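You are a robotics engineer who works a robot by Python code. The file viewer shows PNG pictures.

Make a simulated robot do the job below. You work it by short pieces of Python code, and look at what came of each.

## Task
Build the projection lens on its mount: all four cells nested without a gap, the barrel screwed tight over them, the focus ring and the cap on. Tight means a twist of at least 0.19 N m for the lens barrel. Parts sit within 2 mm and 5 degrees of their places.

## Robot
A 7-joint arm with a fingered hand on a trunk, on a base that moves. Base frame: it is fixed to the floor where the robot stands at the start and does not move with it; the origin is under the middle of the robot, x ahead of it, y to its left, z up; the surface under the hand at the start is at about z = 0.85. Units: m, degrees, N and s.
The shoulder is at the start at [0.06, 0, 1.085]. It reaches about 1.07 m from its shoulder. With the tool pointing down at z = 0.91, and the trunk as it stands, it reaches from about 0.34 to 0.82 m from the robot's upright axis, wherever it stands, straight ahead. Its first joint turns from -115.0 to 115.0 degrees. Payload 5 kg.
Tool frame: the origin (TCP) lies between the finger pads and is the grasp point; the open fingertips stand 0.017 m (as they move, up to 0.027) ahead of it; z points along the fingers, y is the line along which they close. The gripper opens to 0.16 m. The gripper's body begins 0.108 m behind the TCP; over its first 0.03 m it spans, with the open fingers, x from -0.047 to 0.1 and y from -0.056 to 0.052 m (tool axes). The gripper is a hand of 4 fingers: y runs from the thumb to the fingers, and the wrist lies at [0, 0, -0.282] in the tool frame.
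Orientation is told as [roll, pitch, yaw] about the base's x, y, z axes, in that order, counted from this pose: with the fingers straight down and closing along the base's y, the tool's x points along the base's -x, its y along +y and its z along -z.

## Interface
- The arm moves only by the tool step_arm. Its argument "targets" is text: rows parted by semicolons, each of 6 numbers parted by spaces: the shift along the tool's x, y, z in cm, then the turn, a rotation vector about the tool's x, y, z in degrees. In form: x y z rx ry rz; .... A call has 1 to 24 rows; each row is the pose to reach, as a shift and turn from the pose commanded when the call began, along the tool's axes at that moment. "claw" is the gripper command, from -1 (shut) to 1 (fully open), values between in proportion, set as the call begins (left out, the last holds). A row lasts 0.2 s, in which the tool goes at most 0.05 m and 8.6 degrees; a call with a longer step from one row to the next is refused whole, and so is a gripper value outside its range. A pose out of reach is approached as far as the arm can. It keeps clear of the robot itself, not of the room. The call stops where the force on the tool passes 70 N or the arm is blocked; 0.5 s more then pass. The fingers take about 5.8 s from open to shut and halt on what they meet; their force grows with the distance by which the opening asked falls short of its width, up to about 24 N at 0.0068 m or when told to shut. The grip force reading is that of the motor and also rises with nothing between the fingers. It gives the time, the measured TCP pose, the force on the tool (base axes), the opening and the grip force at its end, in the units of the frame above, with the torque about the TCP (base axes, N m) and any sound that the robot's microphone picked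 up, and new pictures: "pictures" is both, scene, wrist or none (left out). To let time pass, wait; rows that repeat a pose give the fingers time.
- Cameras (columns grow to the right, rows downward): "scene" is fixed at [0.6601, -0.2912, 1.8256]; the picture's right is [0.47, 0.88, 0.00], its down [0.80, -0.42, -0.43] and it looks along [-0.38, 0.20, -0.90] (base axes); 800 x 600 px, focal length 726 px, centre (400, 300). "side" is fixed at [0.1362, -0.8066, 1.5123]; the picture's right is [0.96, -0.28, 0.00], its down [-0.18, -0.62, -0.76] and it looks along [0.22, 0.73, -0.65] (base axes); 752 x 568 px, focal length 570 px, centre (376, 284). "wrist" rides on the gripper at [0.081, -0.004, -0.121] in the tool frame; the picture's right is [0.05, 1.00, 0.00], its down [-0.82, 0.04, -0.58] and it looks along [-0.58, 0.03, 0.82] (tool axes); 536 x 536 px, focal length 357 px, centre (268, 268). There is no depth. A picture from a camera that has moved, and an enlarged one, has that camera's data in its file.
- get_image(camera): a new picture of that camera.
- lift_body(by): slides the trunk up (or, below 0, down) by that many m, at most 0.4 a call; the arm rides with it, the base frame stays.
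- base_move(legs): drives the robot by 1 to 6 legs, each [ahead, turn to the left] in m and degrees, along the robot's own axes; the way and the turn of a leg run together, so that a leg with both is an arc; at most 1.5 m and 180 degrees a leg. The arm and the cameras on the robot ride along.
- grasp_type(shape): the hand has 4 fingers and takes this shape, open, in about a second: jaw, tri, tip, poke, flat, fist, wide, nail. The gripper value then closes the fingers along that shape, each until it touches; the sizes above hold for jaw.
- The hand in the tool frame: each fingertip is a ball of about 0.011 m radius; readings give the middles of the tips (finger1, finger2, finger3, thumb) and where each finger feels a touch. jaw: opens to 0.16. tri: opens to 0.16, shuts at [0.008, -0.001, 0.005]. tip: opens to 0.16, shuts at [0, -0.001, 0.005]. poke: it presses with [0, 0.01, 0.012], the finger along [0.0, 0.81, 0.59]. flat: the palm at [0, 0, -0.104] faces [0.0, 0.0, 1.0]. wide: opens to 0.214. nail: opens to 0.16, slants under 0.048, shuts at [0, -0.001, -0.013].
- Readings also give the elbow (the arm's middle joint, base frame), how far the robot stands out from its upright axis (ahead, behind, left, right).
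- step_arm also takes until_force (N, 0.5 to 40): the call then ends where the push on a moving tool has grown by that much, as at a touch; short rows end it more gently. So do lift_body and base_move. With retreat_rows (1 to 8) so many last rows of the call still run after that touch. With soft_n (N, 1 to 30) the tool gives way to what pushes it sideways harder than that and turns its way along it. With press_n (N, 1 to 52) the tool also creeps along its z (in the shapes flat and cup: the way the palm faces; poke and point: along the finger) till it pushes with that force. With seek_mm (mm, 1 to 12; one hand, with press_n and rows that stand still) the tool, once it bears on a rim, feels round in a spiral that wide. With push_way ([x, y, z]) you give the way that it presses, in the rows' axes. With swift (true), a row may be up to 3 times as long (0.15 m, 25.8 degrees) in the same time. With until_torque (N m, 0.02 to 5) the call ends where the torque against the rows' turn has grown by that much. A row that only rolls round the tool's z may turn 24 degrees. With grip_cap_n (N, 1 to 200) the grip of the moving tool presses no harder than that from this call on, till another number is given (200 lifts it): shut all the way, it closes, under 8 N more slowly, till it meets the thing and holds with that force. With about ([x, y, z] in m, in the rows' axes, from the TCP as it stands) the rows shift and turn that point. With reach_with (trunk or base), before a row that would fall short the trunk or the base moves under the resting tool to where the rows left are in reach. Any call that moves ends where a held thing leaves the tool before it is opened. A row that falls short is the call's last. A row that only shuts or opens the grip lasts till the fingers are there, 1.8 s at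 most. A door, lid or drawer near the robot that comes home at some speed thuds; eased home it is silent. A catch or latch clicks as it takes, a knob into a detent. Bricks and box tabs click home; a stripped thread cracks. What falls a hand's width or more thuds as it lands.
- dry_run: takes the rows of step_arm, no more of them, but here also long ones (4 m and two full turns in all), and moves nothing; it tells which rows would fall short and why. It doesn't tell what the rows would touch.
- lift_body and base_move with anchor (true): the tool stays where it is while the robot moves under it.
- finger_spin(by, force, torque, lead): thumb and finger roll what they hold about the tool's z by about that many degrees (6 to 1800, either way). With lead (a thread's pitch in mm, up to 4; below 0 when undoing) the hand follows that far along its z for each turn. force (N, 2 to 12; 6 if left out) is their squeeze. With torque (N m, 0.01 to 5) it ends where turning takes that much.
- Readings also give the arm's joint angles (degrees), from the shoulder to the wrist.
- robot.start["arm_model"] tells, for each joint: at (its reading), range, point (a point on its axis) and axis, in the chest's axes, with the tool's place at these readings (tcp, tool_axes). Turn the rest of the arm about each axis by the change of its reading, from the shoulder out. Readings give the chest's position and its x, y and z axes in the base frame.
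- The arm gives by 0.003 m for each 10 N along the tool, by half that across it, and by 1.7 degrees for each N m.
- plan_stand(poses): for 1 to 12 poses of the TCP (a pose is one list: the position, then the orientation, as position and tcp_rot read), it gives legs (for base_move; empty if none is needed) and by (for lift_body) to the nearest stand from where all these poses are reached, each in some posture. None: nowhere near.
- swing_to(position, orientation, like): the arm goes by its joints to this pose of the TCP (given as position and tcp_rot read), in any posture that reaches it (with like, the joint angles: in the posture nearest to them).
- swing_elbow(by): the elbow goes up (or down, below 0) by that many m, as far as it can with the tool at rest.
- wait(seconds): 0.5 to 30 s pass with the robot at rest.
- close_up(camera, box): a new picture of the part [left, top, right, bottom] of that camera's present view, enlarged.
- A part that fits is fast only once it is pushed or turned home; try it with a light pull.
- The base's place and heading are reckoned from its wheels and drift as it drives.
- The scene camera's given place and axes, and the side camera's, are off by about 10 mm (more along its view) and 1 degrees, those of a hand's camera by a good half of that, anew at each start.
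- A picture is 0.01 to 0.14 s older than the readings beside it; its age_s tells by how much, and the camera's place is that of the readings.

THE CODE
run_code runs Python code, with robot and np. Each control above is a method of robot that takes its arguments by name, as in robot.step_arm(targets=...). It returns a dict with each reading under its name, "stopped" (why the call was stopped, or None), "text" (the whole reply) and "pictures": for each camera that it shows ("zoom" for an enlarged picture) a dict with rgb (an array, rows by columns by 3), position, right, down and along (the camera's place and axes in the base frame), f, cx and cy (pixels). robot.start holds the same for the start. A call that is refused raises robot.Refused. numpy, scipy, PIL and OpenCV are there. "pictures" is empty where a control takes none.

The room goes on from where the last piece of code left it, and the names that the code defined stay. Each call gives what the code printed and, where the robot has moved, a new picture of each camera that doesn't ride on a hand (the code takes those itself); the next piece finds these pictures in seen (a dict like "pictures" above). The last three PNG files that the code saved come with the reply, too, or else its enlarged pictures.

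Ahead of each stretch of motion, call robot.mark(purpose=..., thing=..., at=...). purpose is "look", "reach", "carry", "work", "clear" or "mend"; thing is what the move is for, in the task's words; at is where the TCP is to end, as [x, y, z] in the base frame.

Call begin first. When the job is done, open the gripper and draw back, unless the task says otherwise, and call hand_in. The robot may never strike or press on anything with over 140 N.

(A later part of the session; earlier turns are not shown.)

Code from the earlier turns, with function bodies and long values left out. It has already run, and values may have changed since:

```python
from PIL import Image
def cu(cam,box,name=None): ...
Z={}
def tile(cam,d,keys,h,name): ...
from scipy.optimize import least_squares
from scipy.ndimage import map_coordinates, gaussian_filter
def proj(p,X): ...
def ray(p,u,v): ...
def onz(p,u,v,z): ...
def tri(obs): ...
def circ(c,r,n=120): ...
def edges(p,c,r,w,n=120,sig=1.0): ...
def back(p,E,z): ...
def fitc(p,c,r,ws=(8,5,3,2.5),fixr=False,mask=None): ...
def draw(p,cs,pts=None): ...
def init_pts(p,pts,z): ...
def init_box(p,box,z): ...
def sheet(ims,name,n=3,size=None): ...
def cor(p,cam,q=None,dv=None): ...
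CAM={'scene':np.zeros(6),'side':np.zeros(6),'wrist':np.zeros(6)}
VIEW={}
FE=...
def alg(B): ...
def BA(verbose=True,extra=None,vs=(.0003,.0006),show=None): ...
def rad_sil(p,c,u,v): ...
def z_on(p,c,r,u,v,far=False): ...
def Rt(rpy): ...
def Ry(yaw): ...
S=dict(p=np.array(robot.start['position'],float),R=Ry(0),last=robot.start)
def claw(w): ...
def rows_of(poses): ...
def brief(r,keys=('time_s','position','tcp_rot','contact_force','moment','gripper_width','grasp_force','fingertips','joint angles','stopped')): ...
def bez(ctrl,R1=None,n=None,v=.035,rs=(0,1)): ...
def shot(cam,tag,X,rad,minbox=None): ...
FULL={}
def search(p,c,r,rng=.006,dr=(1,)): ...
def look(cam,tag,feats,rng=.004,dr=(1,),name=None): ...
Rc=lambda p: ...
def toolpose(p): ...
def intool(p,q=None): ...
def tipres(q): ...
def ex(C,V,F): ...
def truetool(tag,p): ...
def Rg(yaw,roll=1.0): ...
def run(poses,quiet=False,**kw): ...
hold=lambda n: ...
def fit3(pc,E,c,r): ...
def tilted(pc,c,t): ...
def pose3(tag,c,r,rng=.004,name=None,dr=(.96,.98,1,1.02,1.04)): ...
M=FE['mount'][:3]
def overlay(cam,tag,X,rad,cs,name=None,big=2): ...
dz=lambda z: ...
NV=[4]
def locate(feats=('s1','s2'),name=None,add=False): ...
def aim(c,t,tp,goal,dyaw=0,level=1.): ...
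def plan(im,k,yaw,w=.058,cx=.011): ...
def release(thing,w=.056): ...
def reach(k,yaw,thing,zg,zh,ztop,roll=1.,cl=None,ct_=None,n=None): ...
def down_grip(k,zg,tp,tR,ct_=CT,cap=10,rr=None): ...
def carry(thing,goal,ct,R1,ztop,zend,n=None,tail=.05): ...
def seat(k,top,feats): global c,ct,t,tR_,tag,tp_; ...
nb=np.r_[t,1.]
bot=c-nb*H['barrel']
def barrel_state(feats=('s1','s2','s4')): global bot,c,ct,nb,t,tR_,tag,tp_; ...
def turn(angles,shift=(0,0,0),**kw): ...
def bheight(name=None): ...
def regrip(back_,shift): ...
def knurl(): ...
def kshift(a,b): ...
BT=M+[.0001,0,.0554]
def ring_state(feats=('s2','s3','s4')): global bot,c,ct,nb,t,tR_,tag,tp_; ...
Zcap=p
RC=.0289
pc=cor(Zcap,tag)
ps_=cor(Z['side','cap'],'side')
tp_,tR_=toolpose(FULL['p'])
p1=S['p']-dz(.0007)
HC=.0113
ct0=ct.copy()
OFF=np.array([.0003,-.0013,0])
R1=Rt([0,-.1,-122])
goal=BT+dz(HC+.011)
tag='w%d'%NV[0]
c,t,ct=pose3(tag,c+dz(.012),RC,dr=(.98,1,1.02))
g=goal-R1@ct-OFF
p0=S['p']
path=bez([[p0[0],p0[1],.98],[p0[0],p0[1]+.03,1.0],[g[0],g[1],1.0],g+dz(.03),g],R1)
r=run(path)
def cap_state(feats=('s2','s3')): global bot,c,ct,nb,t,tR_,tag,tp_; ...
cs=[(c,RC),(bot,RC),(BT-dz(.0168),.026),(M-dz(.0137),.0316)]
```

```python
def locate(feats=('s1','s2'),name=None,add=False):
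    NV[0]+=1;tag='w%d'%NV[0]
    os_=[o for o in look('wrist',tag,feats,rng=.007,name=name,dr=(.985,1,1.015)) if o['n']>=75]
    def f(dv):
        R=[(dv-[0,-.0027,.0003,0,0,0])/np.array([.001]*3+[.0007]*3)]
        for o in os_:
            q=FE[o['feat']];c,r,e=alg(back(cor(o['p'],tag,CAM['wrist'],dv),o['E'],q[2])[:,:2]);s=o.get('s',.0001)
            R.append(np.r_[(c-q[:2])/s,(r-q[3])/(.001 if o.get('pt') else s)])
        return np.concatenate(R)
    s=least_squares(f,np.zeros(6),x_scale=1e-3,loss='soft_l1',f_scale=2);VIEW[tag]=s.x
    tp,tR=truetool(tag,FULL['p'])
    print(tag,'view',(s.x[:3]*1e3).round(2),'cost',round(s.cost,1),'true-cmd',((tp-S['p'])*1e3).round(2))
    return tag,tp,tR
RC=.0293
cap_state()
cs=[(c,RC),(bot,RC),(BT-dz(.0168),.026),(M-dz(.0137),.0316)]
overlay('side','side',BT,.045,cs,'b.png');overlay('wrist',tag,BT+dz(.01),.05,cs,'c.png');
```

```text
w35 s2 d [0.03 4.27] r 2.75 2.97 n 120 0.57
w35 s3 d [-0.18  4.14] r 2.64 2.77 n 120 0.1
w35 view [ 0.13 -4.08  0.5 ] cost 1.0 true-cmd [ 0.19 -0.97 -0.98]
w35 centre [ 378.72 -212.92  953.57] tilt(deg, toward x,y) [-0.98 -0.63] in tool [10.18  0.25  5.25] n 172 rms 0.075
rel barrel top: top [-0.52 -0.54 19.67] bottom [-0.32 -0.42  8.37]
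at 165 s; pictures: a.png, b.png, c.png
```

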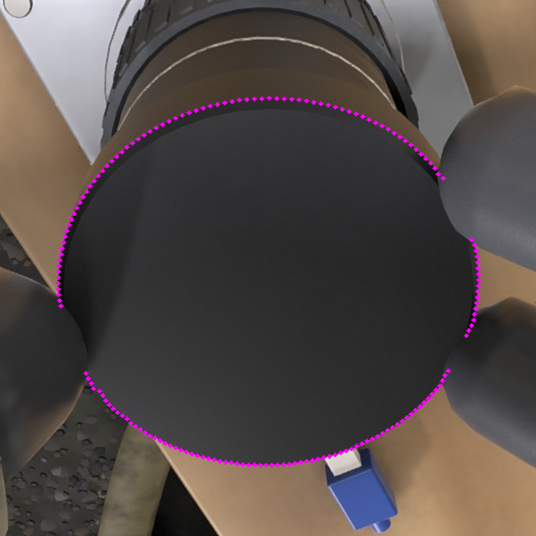

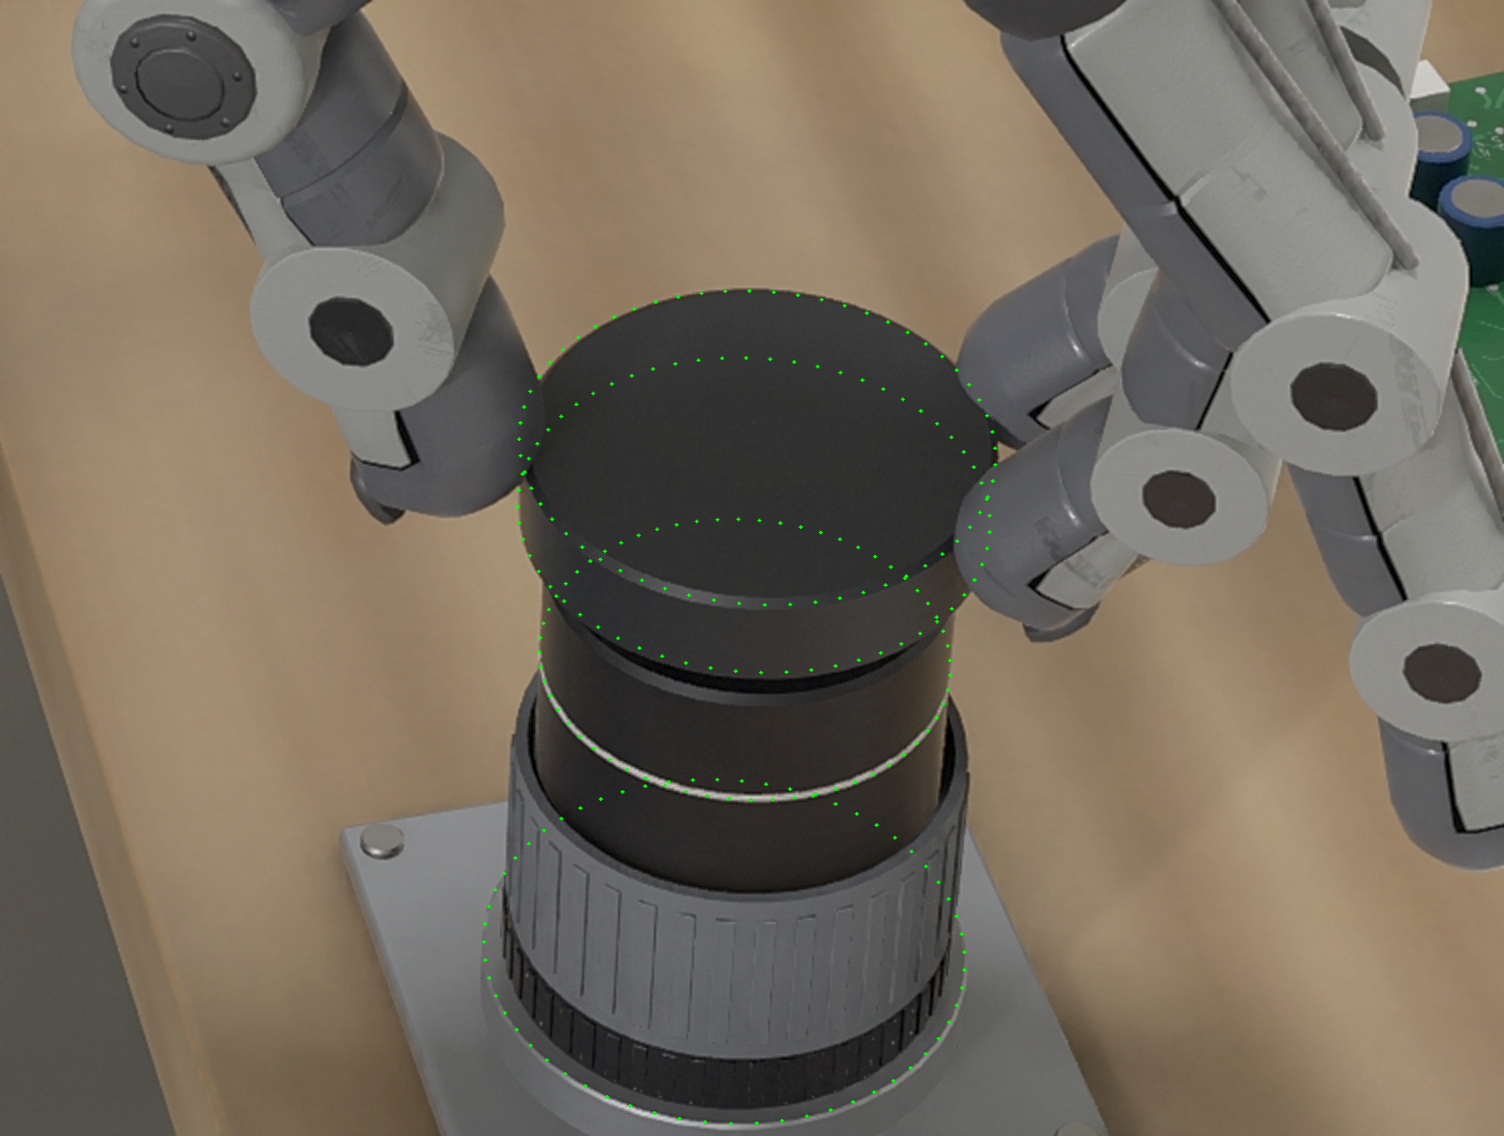

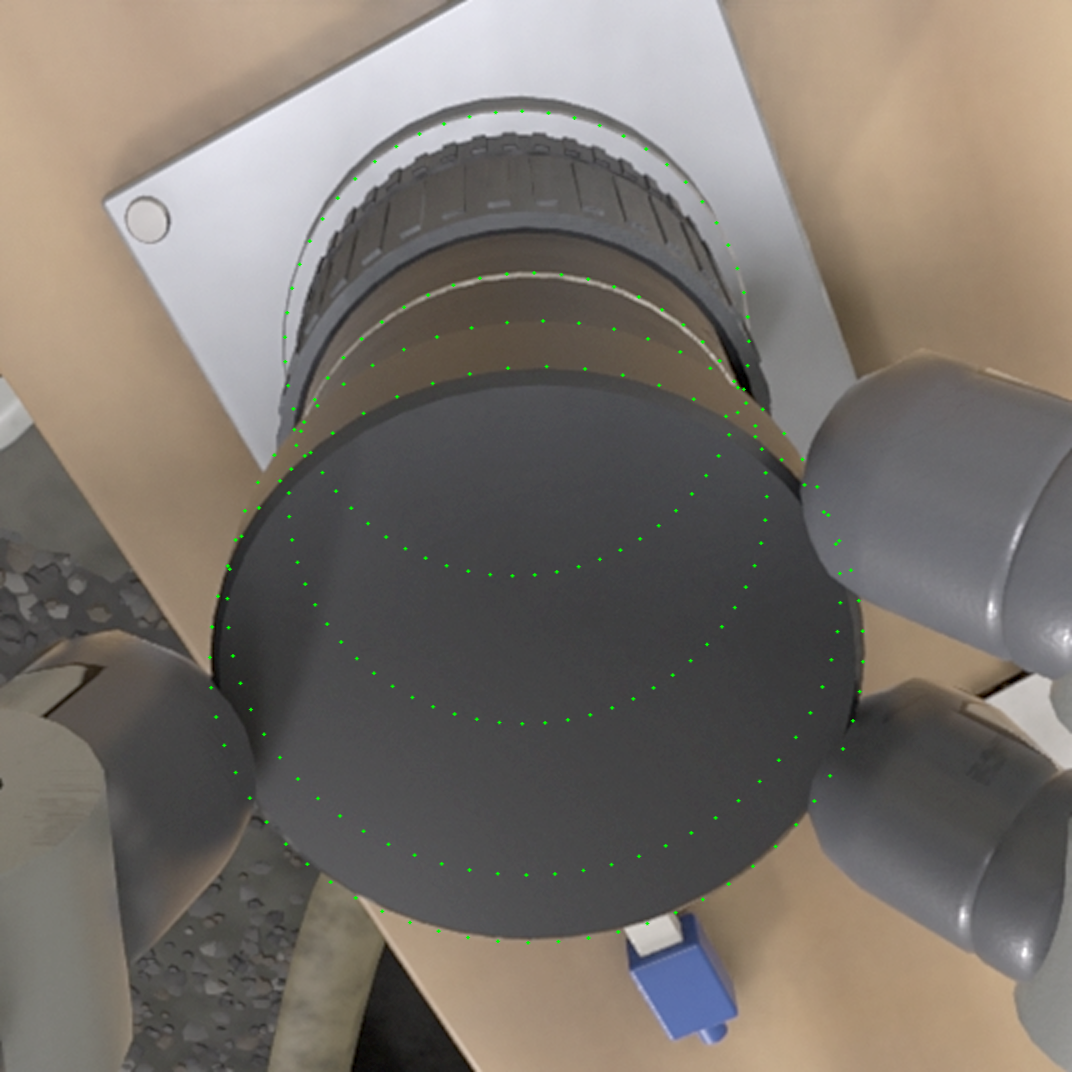

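```python
p1,R1=aim(c,t,tp_,BT+dz(HC+.004),0,.9)
r=run([(p1-dz(z/1000),R1) for z in (0,2,4,6,8,10,11.5,13,14.5,16,17.5,19)],until_force=8.0)
cap_state()
cs=[(c,RC),(bot,RC)]
overlay('side','side',BT,.045,cs,'b.png');
```

```text
(z resynced)
cmd [ 0.3735 -0.2199  0.9406]
time_s: 167.4
position: [0.3739, -0.2198, 0.9406]
tcp_rot: [-0.2, -0.9, -122.0]
contact_force: [0.7, 0.0, 3.4]
moment: [0.04, -0.02, 0.03]
gripper_width: 0.0491
grasp_force: 9.7
fingertips: [[0.0301, 0.033, 0.0062], [0.0006, 0.0386, 0.0066], [-0.0303, 0.0942, 0.0039], [-0.0001, -0.0368, 0.0041]]
touch: [[0.0246, 0.0263, 0.0059], [0.0029, 0.0305, 0.0062], -, [0.0019, -0.0267, 0.0059]]
joint angles: [12.5, 5.5, -22.7, 128.8, -12.7, 54.0, -18.4]
joints allow a turn about the tool's z of: [190.0, -150.0]
stopped in row 12: the force on the tool changed by as much as was asked; the commanded pose now lies on the row's line, as far along as the tool got | stopped: stopped in row 12: the force on the tool changed by as much as was asked; the commanded pose now lies on the row's line, as far along as the tool got

w36 s2 d [0.17 2.22] r 2.74 2.97 n 116 0.55
w36 s3 d [-0.    2.12] r 2.63 2.77 n 120 0.1
w36 view [-0.03 -2.15  0.34] cost 0.2 true-cmd [ 0.03 -1.65  0.85]
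w36 centre [ 379.18 -212.86  937.04] tilt(deg, toward x,y) [ 0.21 -0.35] in tool [10.4   0.23  4.26] n 171 rms 0.068
rel barrel top: top [-0.05 -0.48  3.14] bottom [-0.09 -0.41 -8.16]
at 167 s; pictures: scene, side, a.png, b.png
```

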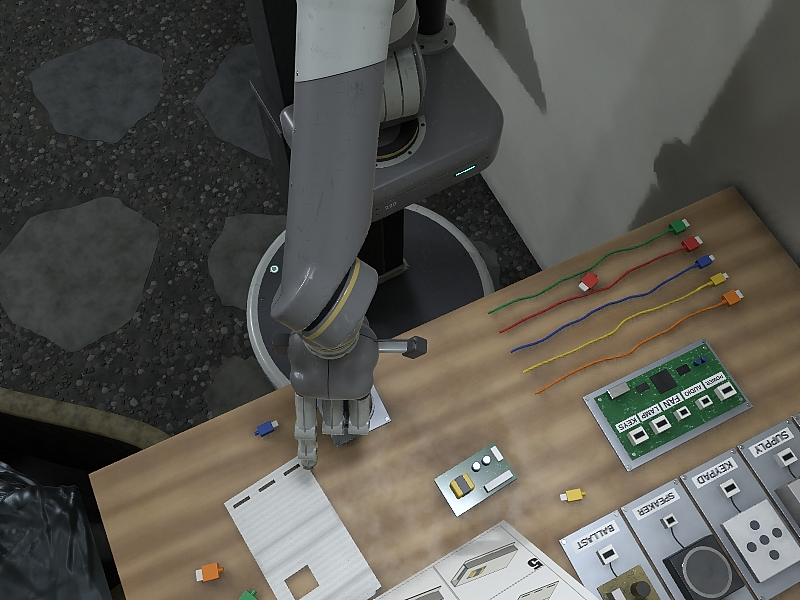

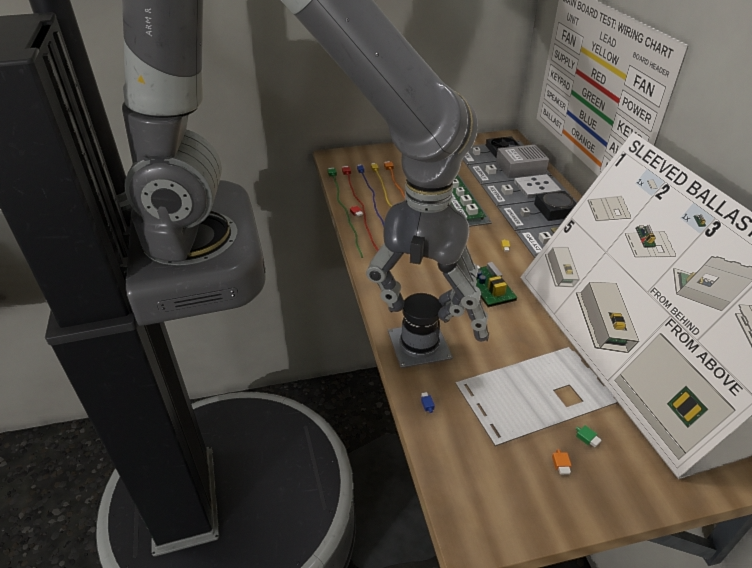

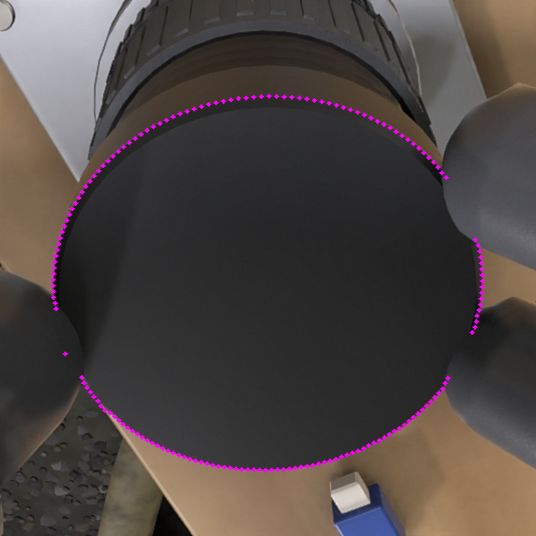

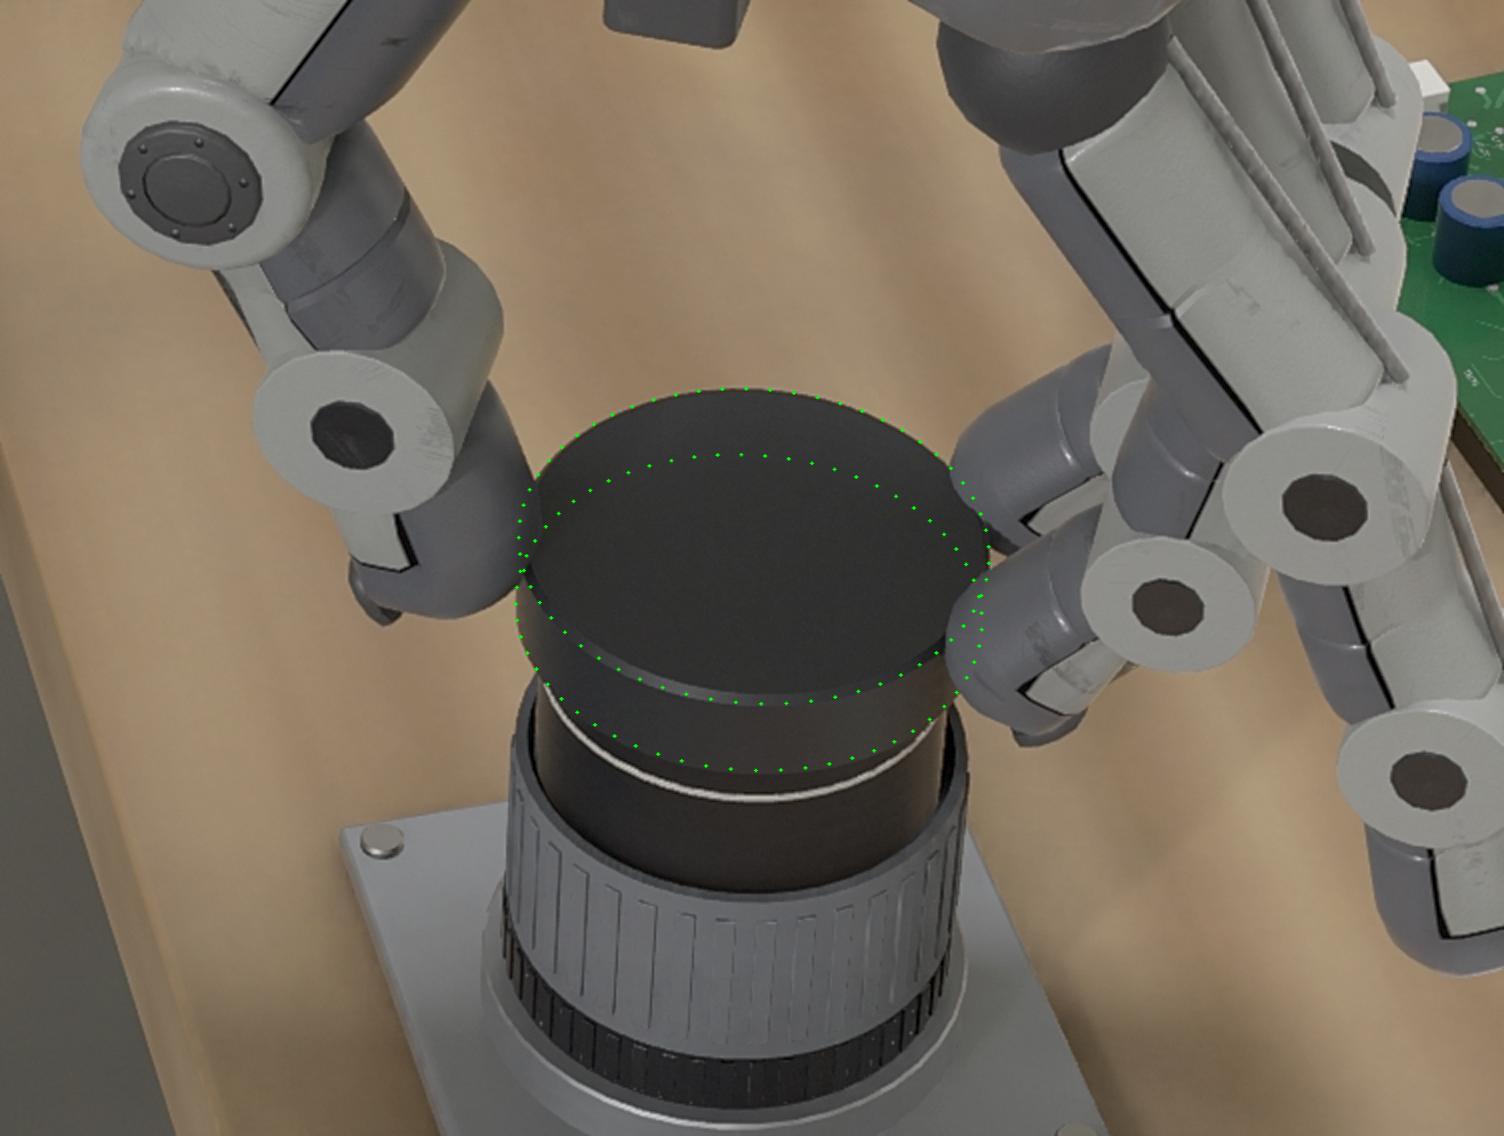

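```python
def capz(name=None):
    p=cu('side',[385,275,461,351]);pc=cor(p,'side');g=gaussian_filter(p['rgb'].astype(float).mean(2),1)
    d=BT[:2]-pc['position'][:2];a=np.arctan2(d[1],d[0])+np.radians(np.linspace(-35,35,60))
    zs=np.arange(-.003,.012,.00005);v=[]
    for z in zs:
        uv=proj(pc,BT+np.c_[.0284*np.cos(a),.0284*np.sin(a),z+0*a]);v.append(map_coordinates(g,[uv[:,1]-.5,uv[:,0]-.5],order=1).mean())
    z=zs[np.argmax(gaussian_filter(np.array(v),3,order=1,mode='nearest'))];print('cap top over barrel top',round(z*1e3,2))
    if name: Image.fromarray((255*(p['rgb']/255.)**.7).astype(np.uint8)).save(name)
    return z
z0=capz()
robot.mark(purpose='work',thing='cap',at=list(S['p']-dz(.002)))
r=run([(S['p']-dz(z/1000),S['R']) for z in (.3,1,2,3,4,5,6,7,8,9)],claw=-1,grip_cap_n=24,until_force=18)
z1=capz('b.png');cap_state()
```

```text
cap top over barrel top 3.55
cmd [ 0.3735 -0.2199  0.9316]
time_s: 169.6
position: [0.3739, -0.2189, 0.9381]
tcp_rot: [0.0, -0.7, -122.1]
contact_force: [-0.9, 1.6, 18.6]
moment: [0.15, -0.12, 0.04]
gripper_width: 0.0488
grasp_force: 24.3
fingertips: [[0.0298, 0.0315, 0.0063], [0.0004, 0.0359, 0.0059], [-0.0303, 0.0942, 0.0039], [-0.0011, -0.0353, 0.0045]]
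touch: [[0.0253, 0.0261, 0.0059], [0.0035, 0.0298, 0.0055], -, [0.0025, -0.0274, 0.0052]]
joint angles: [12.7, 5.8, -22.6, 129.1, -11.9, 53.1, -18.7]
joints allow a turn about the tool's z of: [310.0, -150.0]
heard: snap | stopped: None

cap top over barrel top 2.75
w37 s2 d [-0.68  2.19] r 2.74 2.97 n 117 0.56
w37 s3 d [-0.58  2.16] r 2.64 2.77 n 120 0.11
w37 view [ 0.59 -2.21 -0.08] cost 0.4 true-cmd [-0.03 -1.01  7.11]
w37 centre [ 379.24 -212.18  936.22] tilt(deg, toward x,y) [ 0.22 -0.23] in tool [10.45  0.31  2.36] n 172 rms 0.067
rel barrel top: top [0.   0.19 2.33] bottom [-0.04  0.24 -8.97]
at 170 s; pictures: scene, side, b.png, a.png
```

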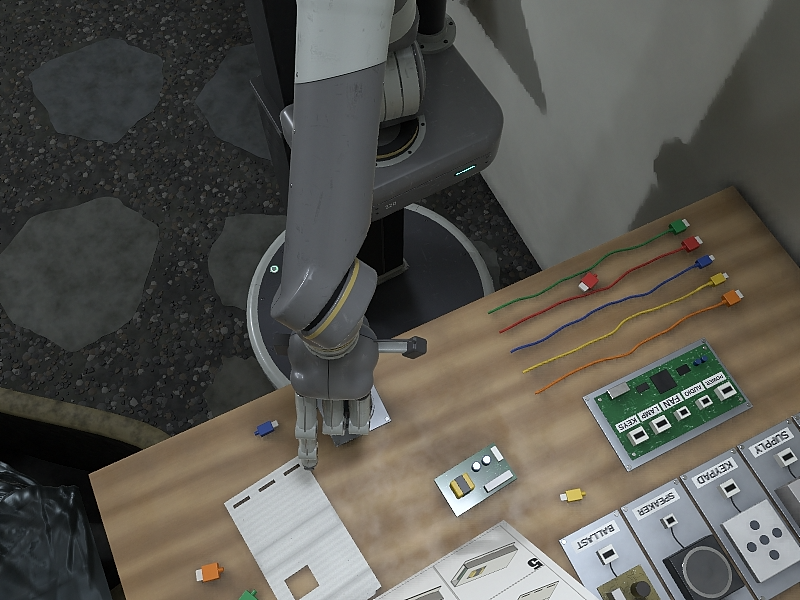

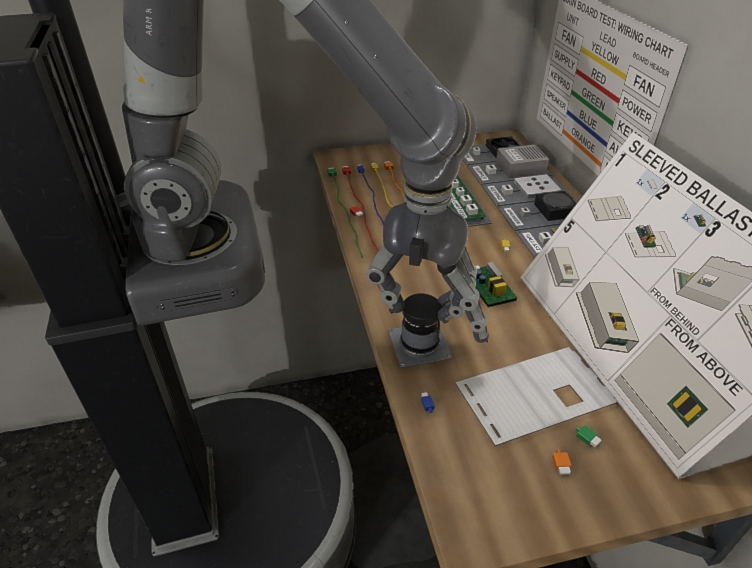

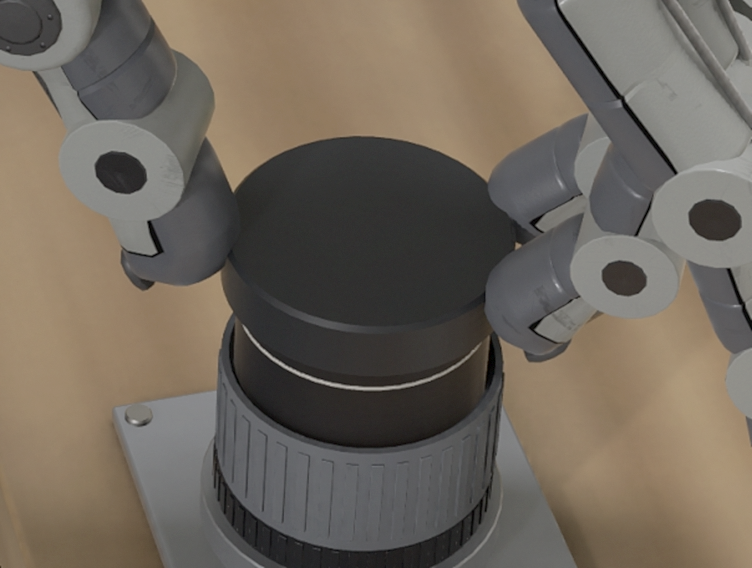

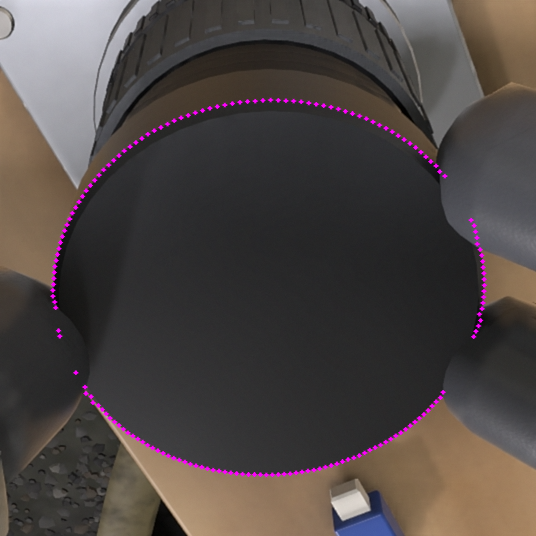

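```python
p0=S['p'].copy()
r=run([(np.r_[p0[:2],z],S['R']) for z in (.936,.9388,.9396)])
z2=capz('b.png')
```

```text
cmd [ 0.3735 -0.2199  0.9396]
time_s: 170.3
position: [0.3745, -0.2192, 0.9404]
tcp_rot: [-0.1, -0.9, -122.0]
contact_force: [-1.6, 2.5, 2.6]
moment: [0.07, 0.02, 0.04]
gripper_width: 0.0487
grasp_force: 24.0
fingertips: [[0.0298, 0.0315, 0.0063], [0.0004, 0.0359, 0.0059], [-0.0303, 0.0942, 0.0039], [-0.0011, -0.0353, 0.0045]]
touch: [[0.0255, 0.0252, 0.0066], [0.0032, 0.0296, 0.0055], -, [0.0018, -0.0271, 0.0052]]
joint angles: [12.5, 5.6, -22.6, 128.9, -12.5, 53.8, -18.5]
joints allow a turn about the tool's z of: [190.0, -150.0] | stopped: None

cap top over barrel top 2.8
at 170 s; pictures: scene, side, b.png
```

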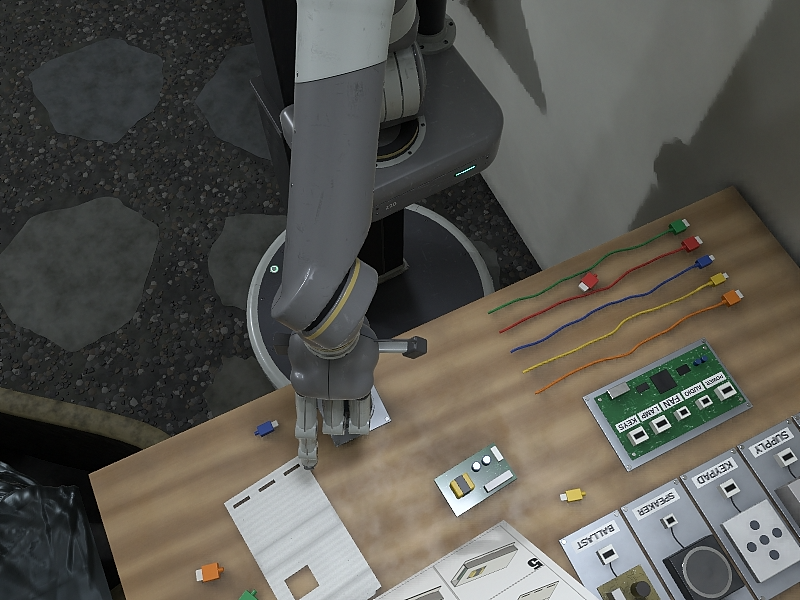

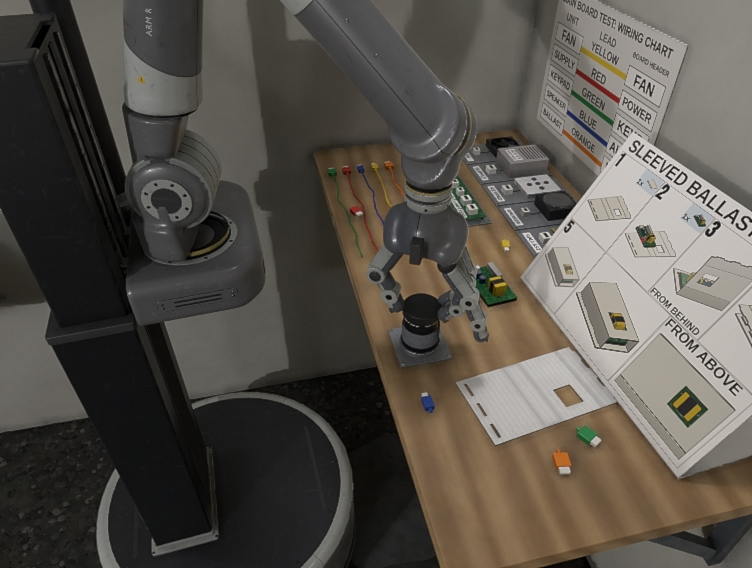

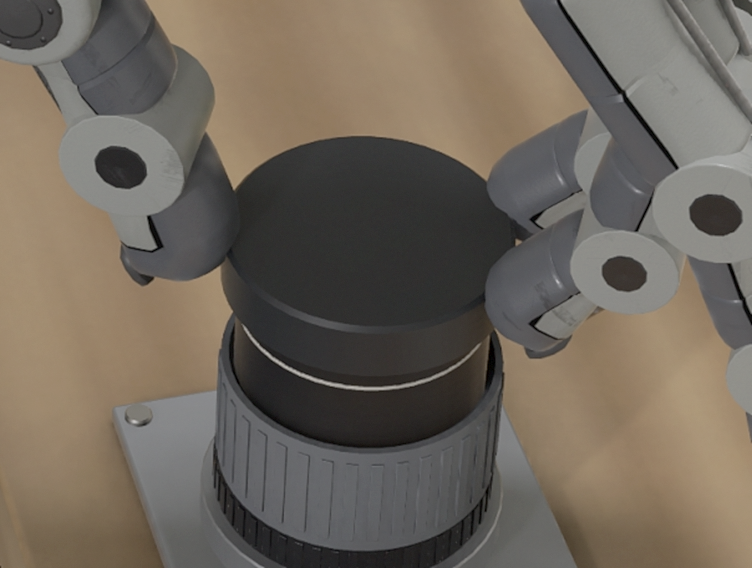

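```python
r=run([(np.r_[p0[:2],z],S['R']) for z in (.941,.9422)])
z2=capz('b.png')
```

```text
cmd [ 0.3735 -0.2199  0.9422]
time_s: 170.9
position: [0.3741, -0.2193, 0.9398]
tcp_rot: [-0.5, -1.0, -121.9]
contact_force: [-0.6, 2.2, -2.4]
moment: [0.0, 0.1, 0.03]
gripper_width: 0.0485
grasp_force: 23.6
fingertips: [[0.0298, 0.0315, 0.0063], [0.0004, 0.0359, 0.0059], [-0.0303, 0.0942, 0.0039], [-0.0011, -0.0353, 0.0045]]
touch: [[0.0252, 0.0266, 0.0065], [0.003, 0.0302, 0.0064], -, [0.0022, -0.027, 0.0054]]
joint angles: [12.4, 5.6, -22.6, 128.7, -12.8, 54.2, -18.3]
joints allow a turn about the tool's z of: [190.0, -150.0] | stopped: None

cap top over barrel top 2.8
at 171 s; pictures: scene, side, b.png
```

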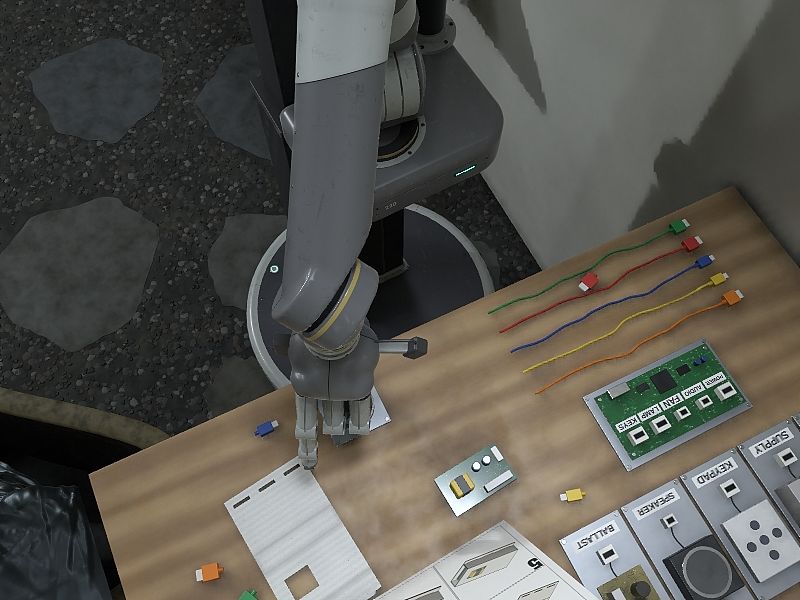

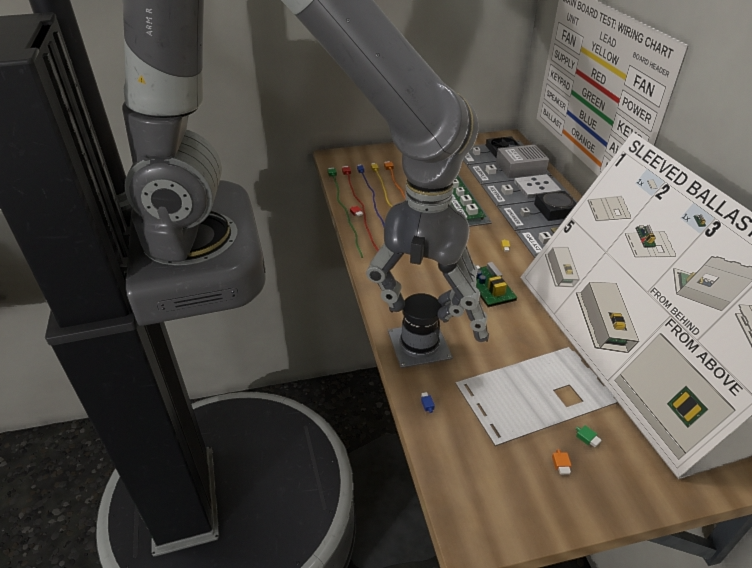

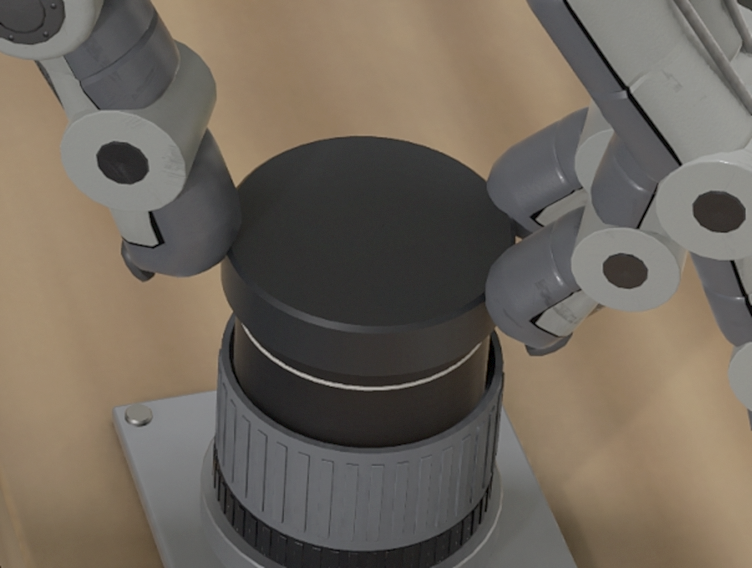

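```python
import glob,os
p=cu('side',[385,290,461,366]);pc=cor(p,'side')
old=np.array(Image.open(glob.glob('**/271_zoom.png',recursive=True)[0]).convert('RGB'))
def prof(pc,img,r,zs,ax,span=30):
    g=img.astype(float).mean(2);d=pc['position'][:2]-ax[:2];a=np.arctan2(d[1],d[0])+np.radians(np.linspace(-span,span,120));v=[]
    for z in zs:
        uv=proj(pc,np.c_[ax[0]+r*np.cos(a),ax[1]+r*np.sin(a),M[2]+z+0*a]);v.append(map_coordinates(g,[uv[:,1]-.5,uv[:,0]-.5],order=1).mean())
    return np.array(v)
zs=np.arange(-.008,-.001,.00025)
print(zs*1e3)
print('old r26',prof(pc,old,.02595,zs,BT).round(0))
print('old r29',prof(pc,old,.02896,zs,BT).round(0))
print('new r29',prof(pc,p['rgb'],.02896,zs,BT).round(0))
zs2=np.arange(.020,.028,.00025);print(zs2*1e3);print('new top',prof(pc,p['rgb'],.02896,zs2,BT).round(0))
tag,tp_,tR_=locate(('s2','s3'))
pw_=shot('wrist',tag,M+[.012,.02,.01],.022);pwc=cor(pw_,tag)
rs=np.arange(.025,.031,.0002);print(rs*1e3);print('wrist radial at top',np.array([prof(pwc,pw_['rgb'],r_,[.0238],BT,15)[0] for r_ in rs]).round(0))
G=lambda a:(255*(a/255.)**.55).astype(np.uint8)
Image.fromarray(np.vstack([G(old[330:500,200:520]),G(p['rgb'][330:500,200:520])])).resize((1280,1360),Image.BICUBIC).save('a.png')
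Image.fromarray(G(pw_['rgb'])).resize((1072,1072),Image.BICUBIC).save('b.png')
```

```text
[-8.   -7.75 -7.5  -7.25 -7.   -6.75 -6.5  -6.25 -6.   -5.75 -5.5  -5.25 -5.   -4.75 -4.5  -4.25 -4.   -3.75 -3.5  -3.25 -3.   -2.75 -2.5  -2.25
 -2.   -1.75 -1.5  -1.25]
old r26 [16. 16. 16. 13.  9.  7.  7.  7.  7.  7.  7.  7.  7.  7.  6.  7.  9. 12. 13. 13. 13. 14. 14. 14. 15. 15. 15. 15.]
old r29 [16. 16. 16. 16. 16. 16. 16. 16. 16. 18. 19. 17. 15. 15. 16. 16. 14.  9.  7.  7.  7.  7.  7.  7.  7.  7.  7.  7.]
new r29 [16. 16. 16. 16. 16. 16. 16. 16. 17. 19. 20. 16. 13. 21. 40. 57. 64. 64. 63. 63. 63. 63. 63. 63. 63. 62. 62. 62.]
[20.   20.25 20.5  20.75 21.   21.25 21.5  21.75 22.   22.25 22.5  22.75 23.   23.25 23.5  23.75 24.   24.25 24.5  24.75 25.   25.25 25.5  25.75
 26.   26.25 26.5  26.75 27.   27.25 27.5  27.75]
new top [64. 60. 62. 66. 69. 69. 69. 69. 69. 69. 69. 69. 70. 68. 61. 49. 42. 41. 42. 42. 36. 22. 10.  6.  7.  9. 10. 11. 12. 13. 14. 14.]
w38 s2 d [0.96 2.66] r 3.1 2.97 n 120 0.53
w38 s3 d [0.62 2.36] r 2.64 2.77 n 120 0.1
w38 view [-0.66 -2.44  0.62] cost 0.7 true-cmd [ 0.21 -1.   -0.54]
[25.  25.2 25.4 25.6 25.8 26.  26.2 26.4 26.6 26.8 27.  27.2 27.4 27.6 27.8 28.  28.2 28.4 28.6 28.8 29.  29.2 29.4 29.6 29.8 30.  30.2 30.4 30.6
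 30.8]
wrist radial at top [27. 26. 25. 23. 22. 13. 14. 15. 45. 51. 51. 52. 52. 53. 53. 53. 49. 49. 49. 49. 52. 53. 51. 47. 47. 47. 47. 47. 47. 47.]
at 171 s; pictures: a.png, b.png
```

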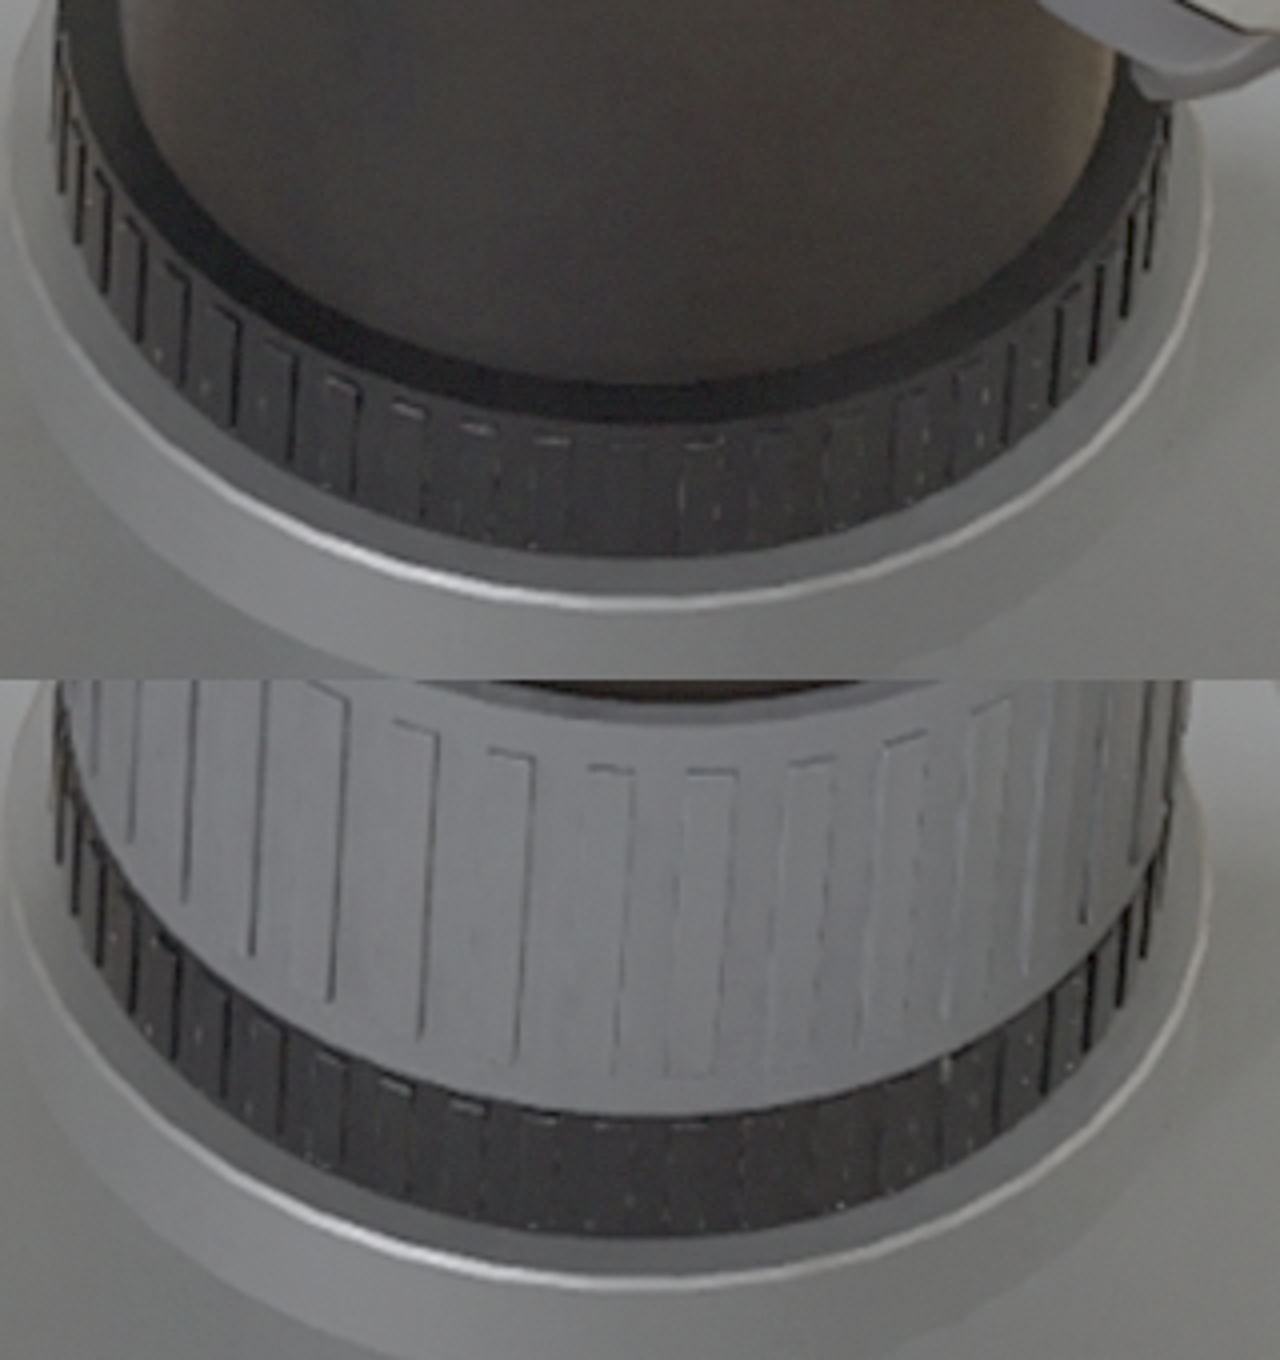

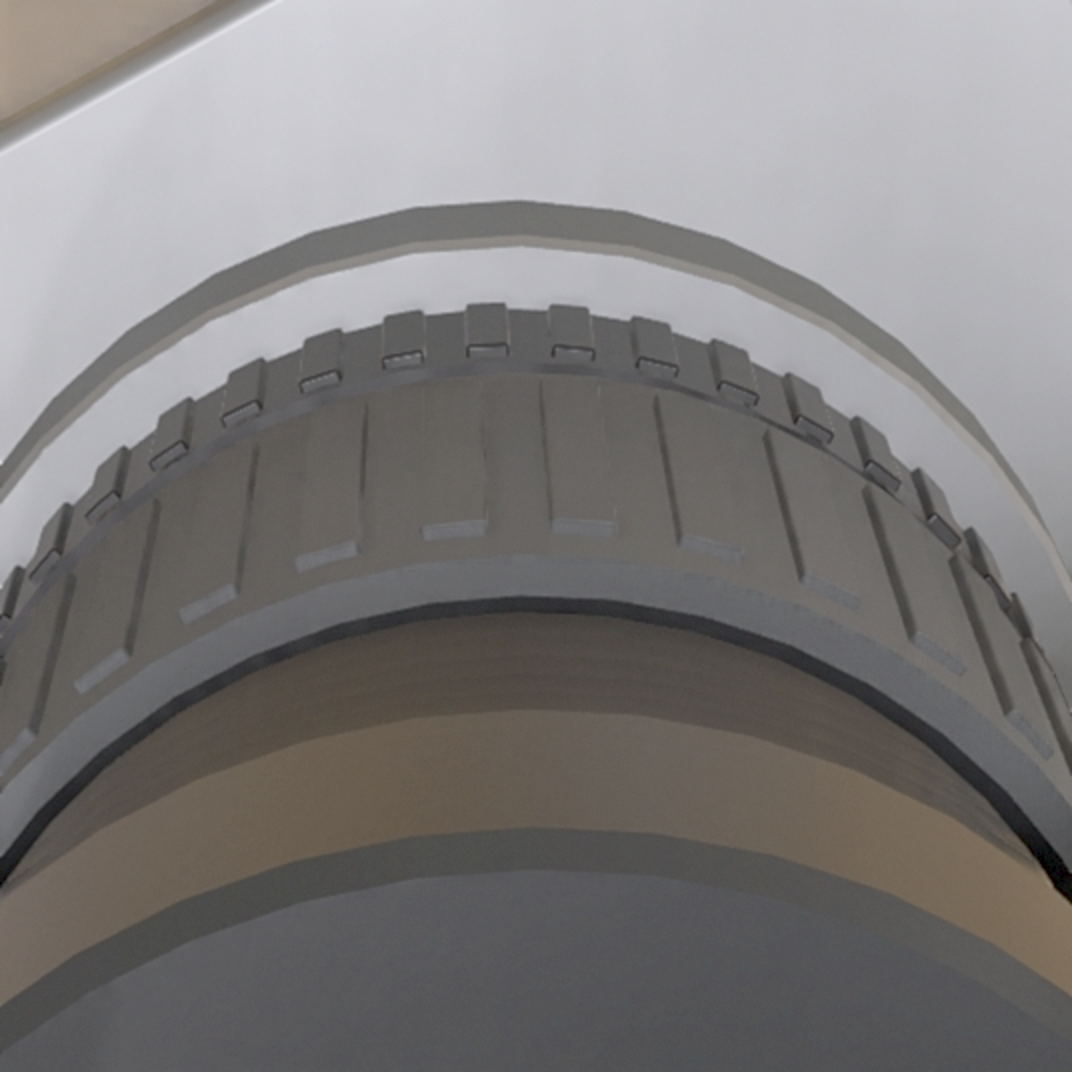

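```python
end=np.array([.42,-.10,1.09])
robot.mark(purpose='clear',thing='cap',at=list(end))
r=run([(S['p']-dz(.001),S['R'])],claw=claw(.074),quiet=True)
if r['gripper_width']<.066: r=run(hold(1),claw=claw(.074),quiet=True)
print(r['gripper_width'],r['grasp_force'])
if r['gripper_width']<.064: r=robot.wait(seconds=.6);print(r['gripper_width'])
assert r['gripper_width']>.062
p0=S['p']
r=run(bez([[p0[0],p0[1],1.05],end],n=12),claw=1)
z=capz();bheight()
cu('side',[375,280,475,372],'a.png');cu('scene',[300,355,400,450],'b.png')
a=robot.start['pictures']['scene']['rgb'];b=robot.get_image(camera='scene')['pictures']['scene']['rgb']
Image.fromarray(np.vstack([a[180:],b[180:]])).save('c.png')
```

```text
0.0728 0.0
cmd [ 0.42 -0.1   1.09]
time_s: 175.3
position: [0.4199, -0.0987, 1.0888]
tcp_rot: [-0.2, -1.0, -122.0]
contact_force: [0.2, -0.1, -0.6]
moment: [-0.01, 0.0, -0.02]
gripper_width: 0.1593
grasp_force: 0.0
fingertips: [[0.03, 0.0898, 0.0063], [-0.0003, 0.0895, 0.0055], [-0.0302, 0.1249, -0.015], [-0.0008, -0.093, 0.0032]]
joint angles: [3.1, -6.8, -10.8, 117.6, -26.1, 82.6, -4.7]
joints allow a turn about the tool's z of: [180.0, -170.0] | stopped: None

cap top over barrel top 2.85
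barrel bottom rel mount top -13.25
at 175 s; pictures: scene, side, a.png, b.png, c.png
```

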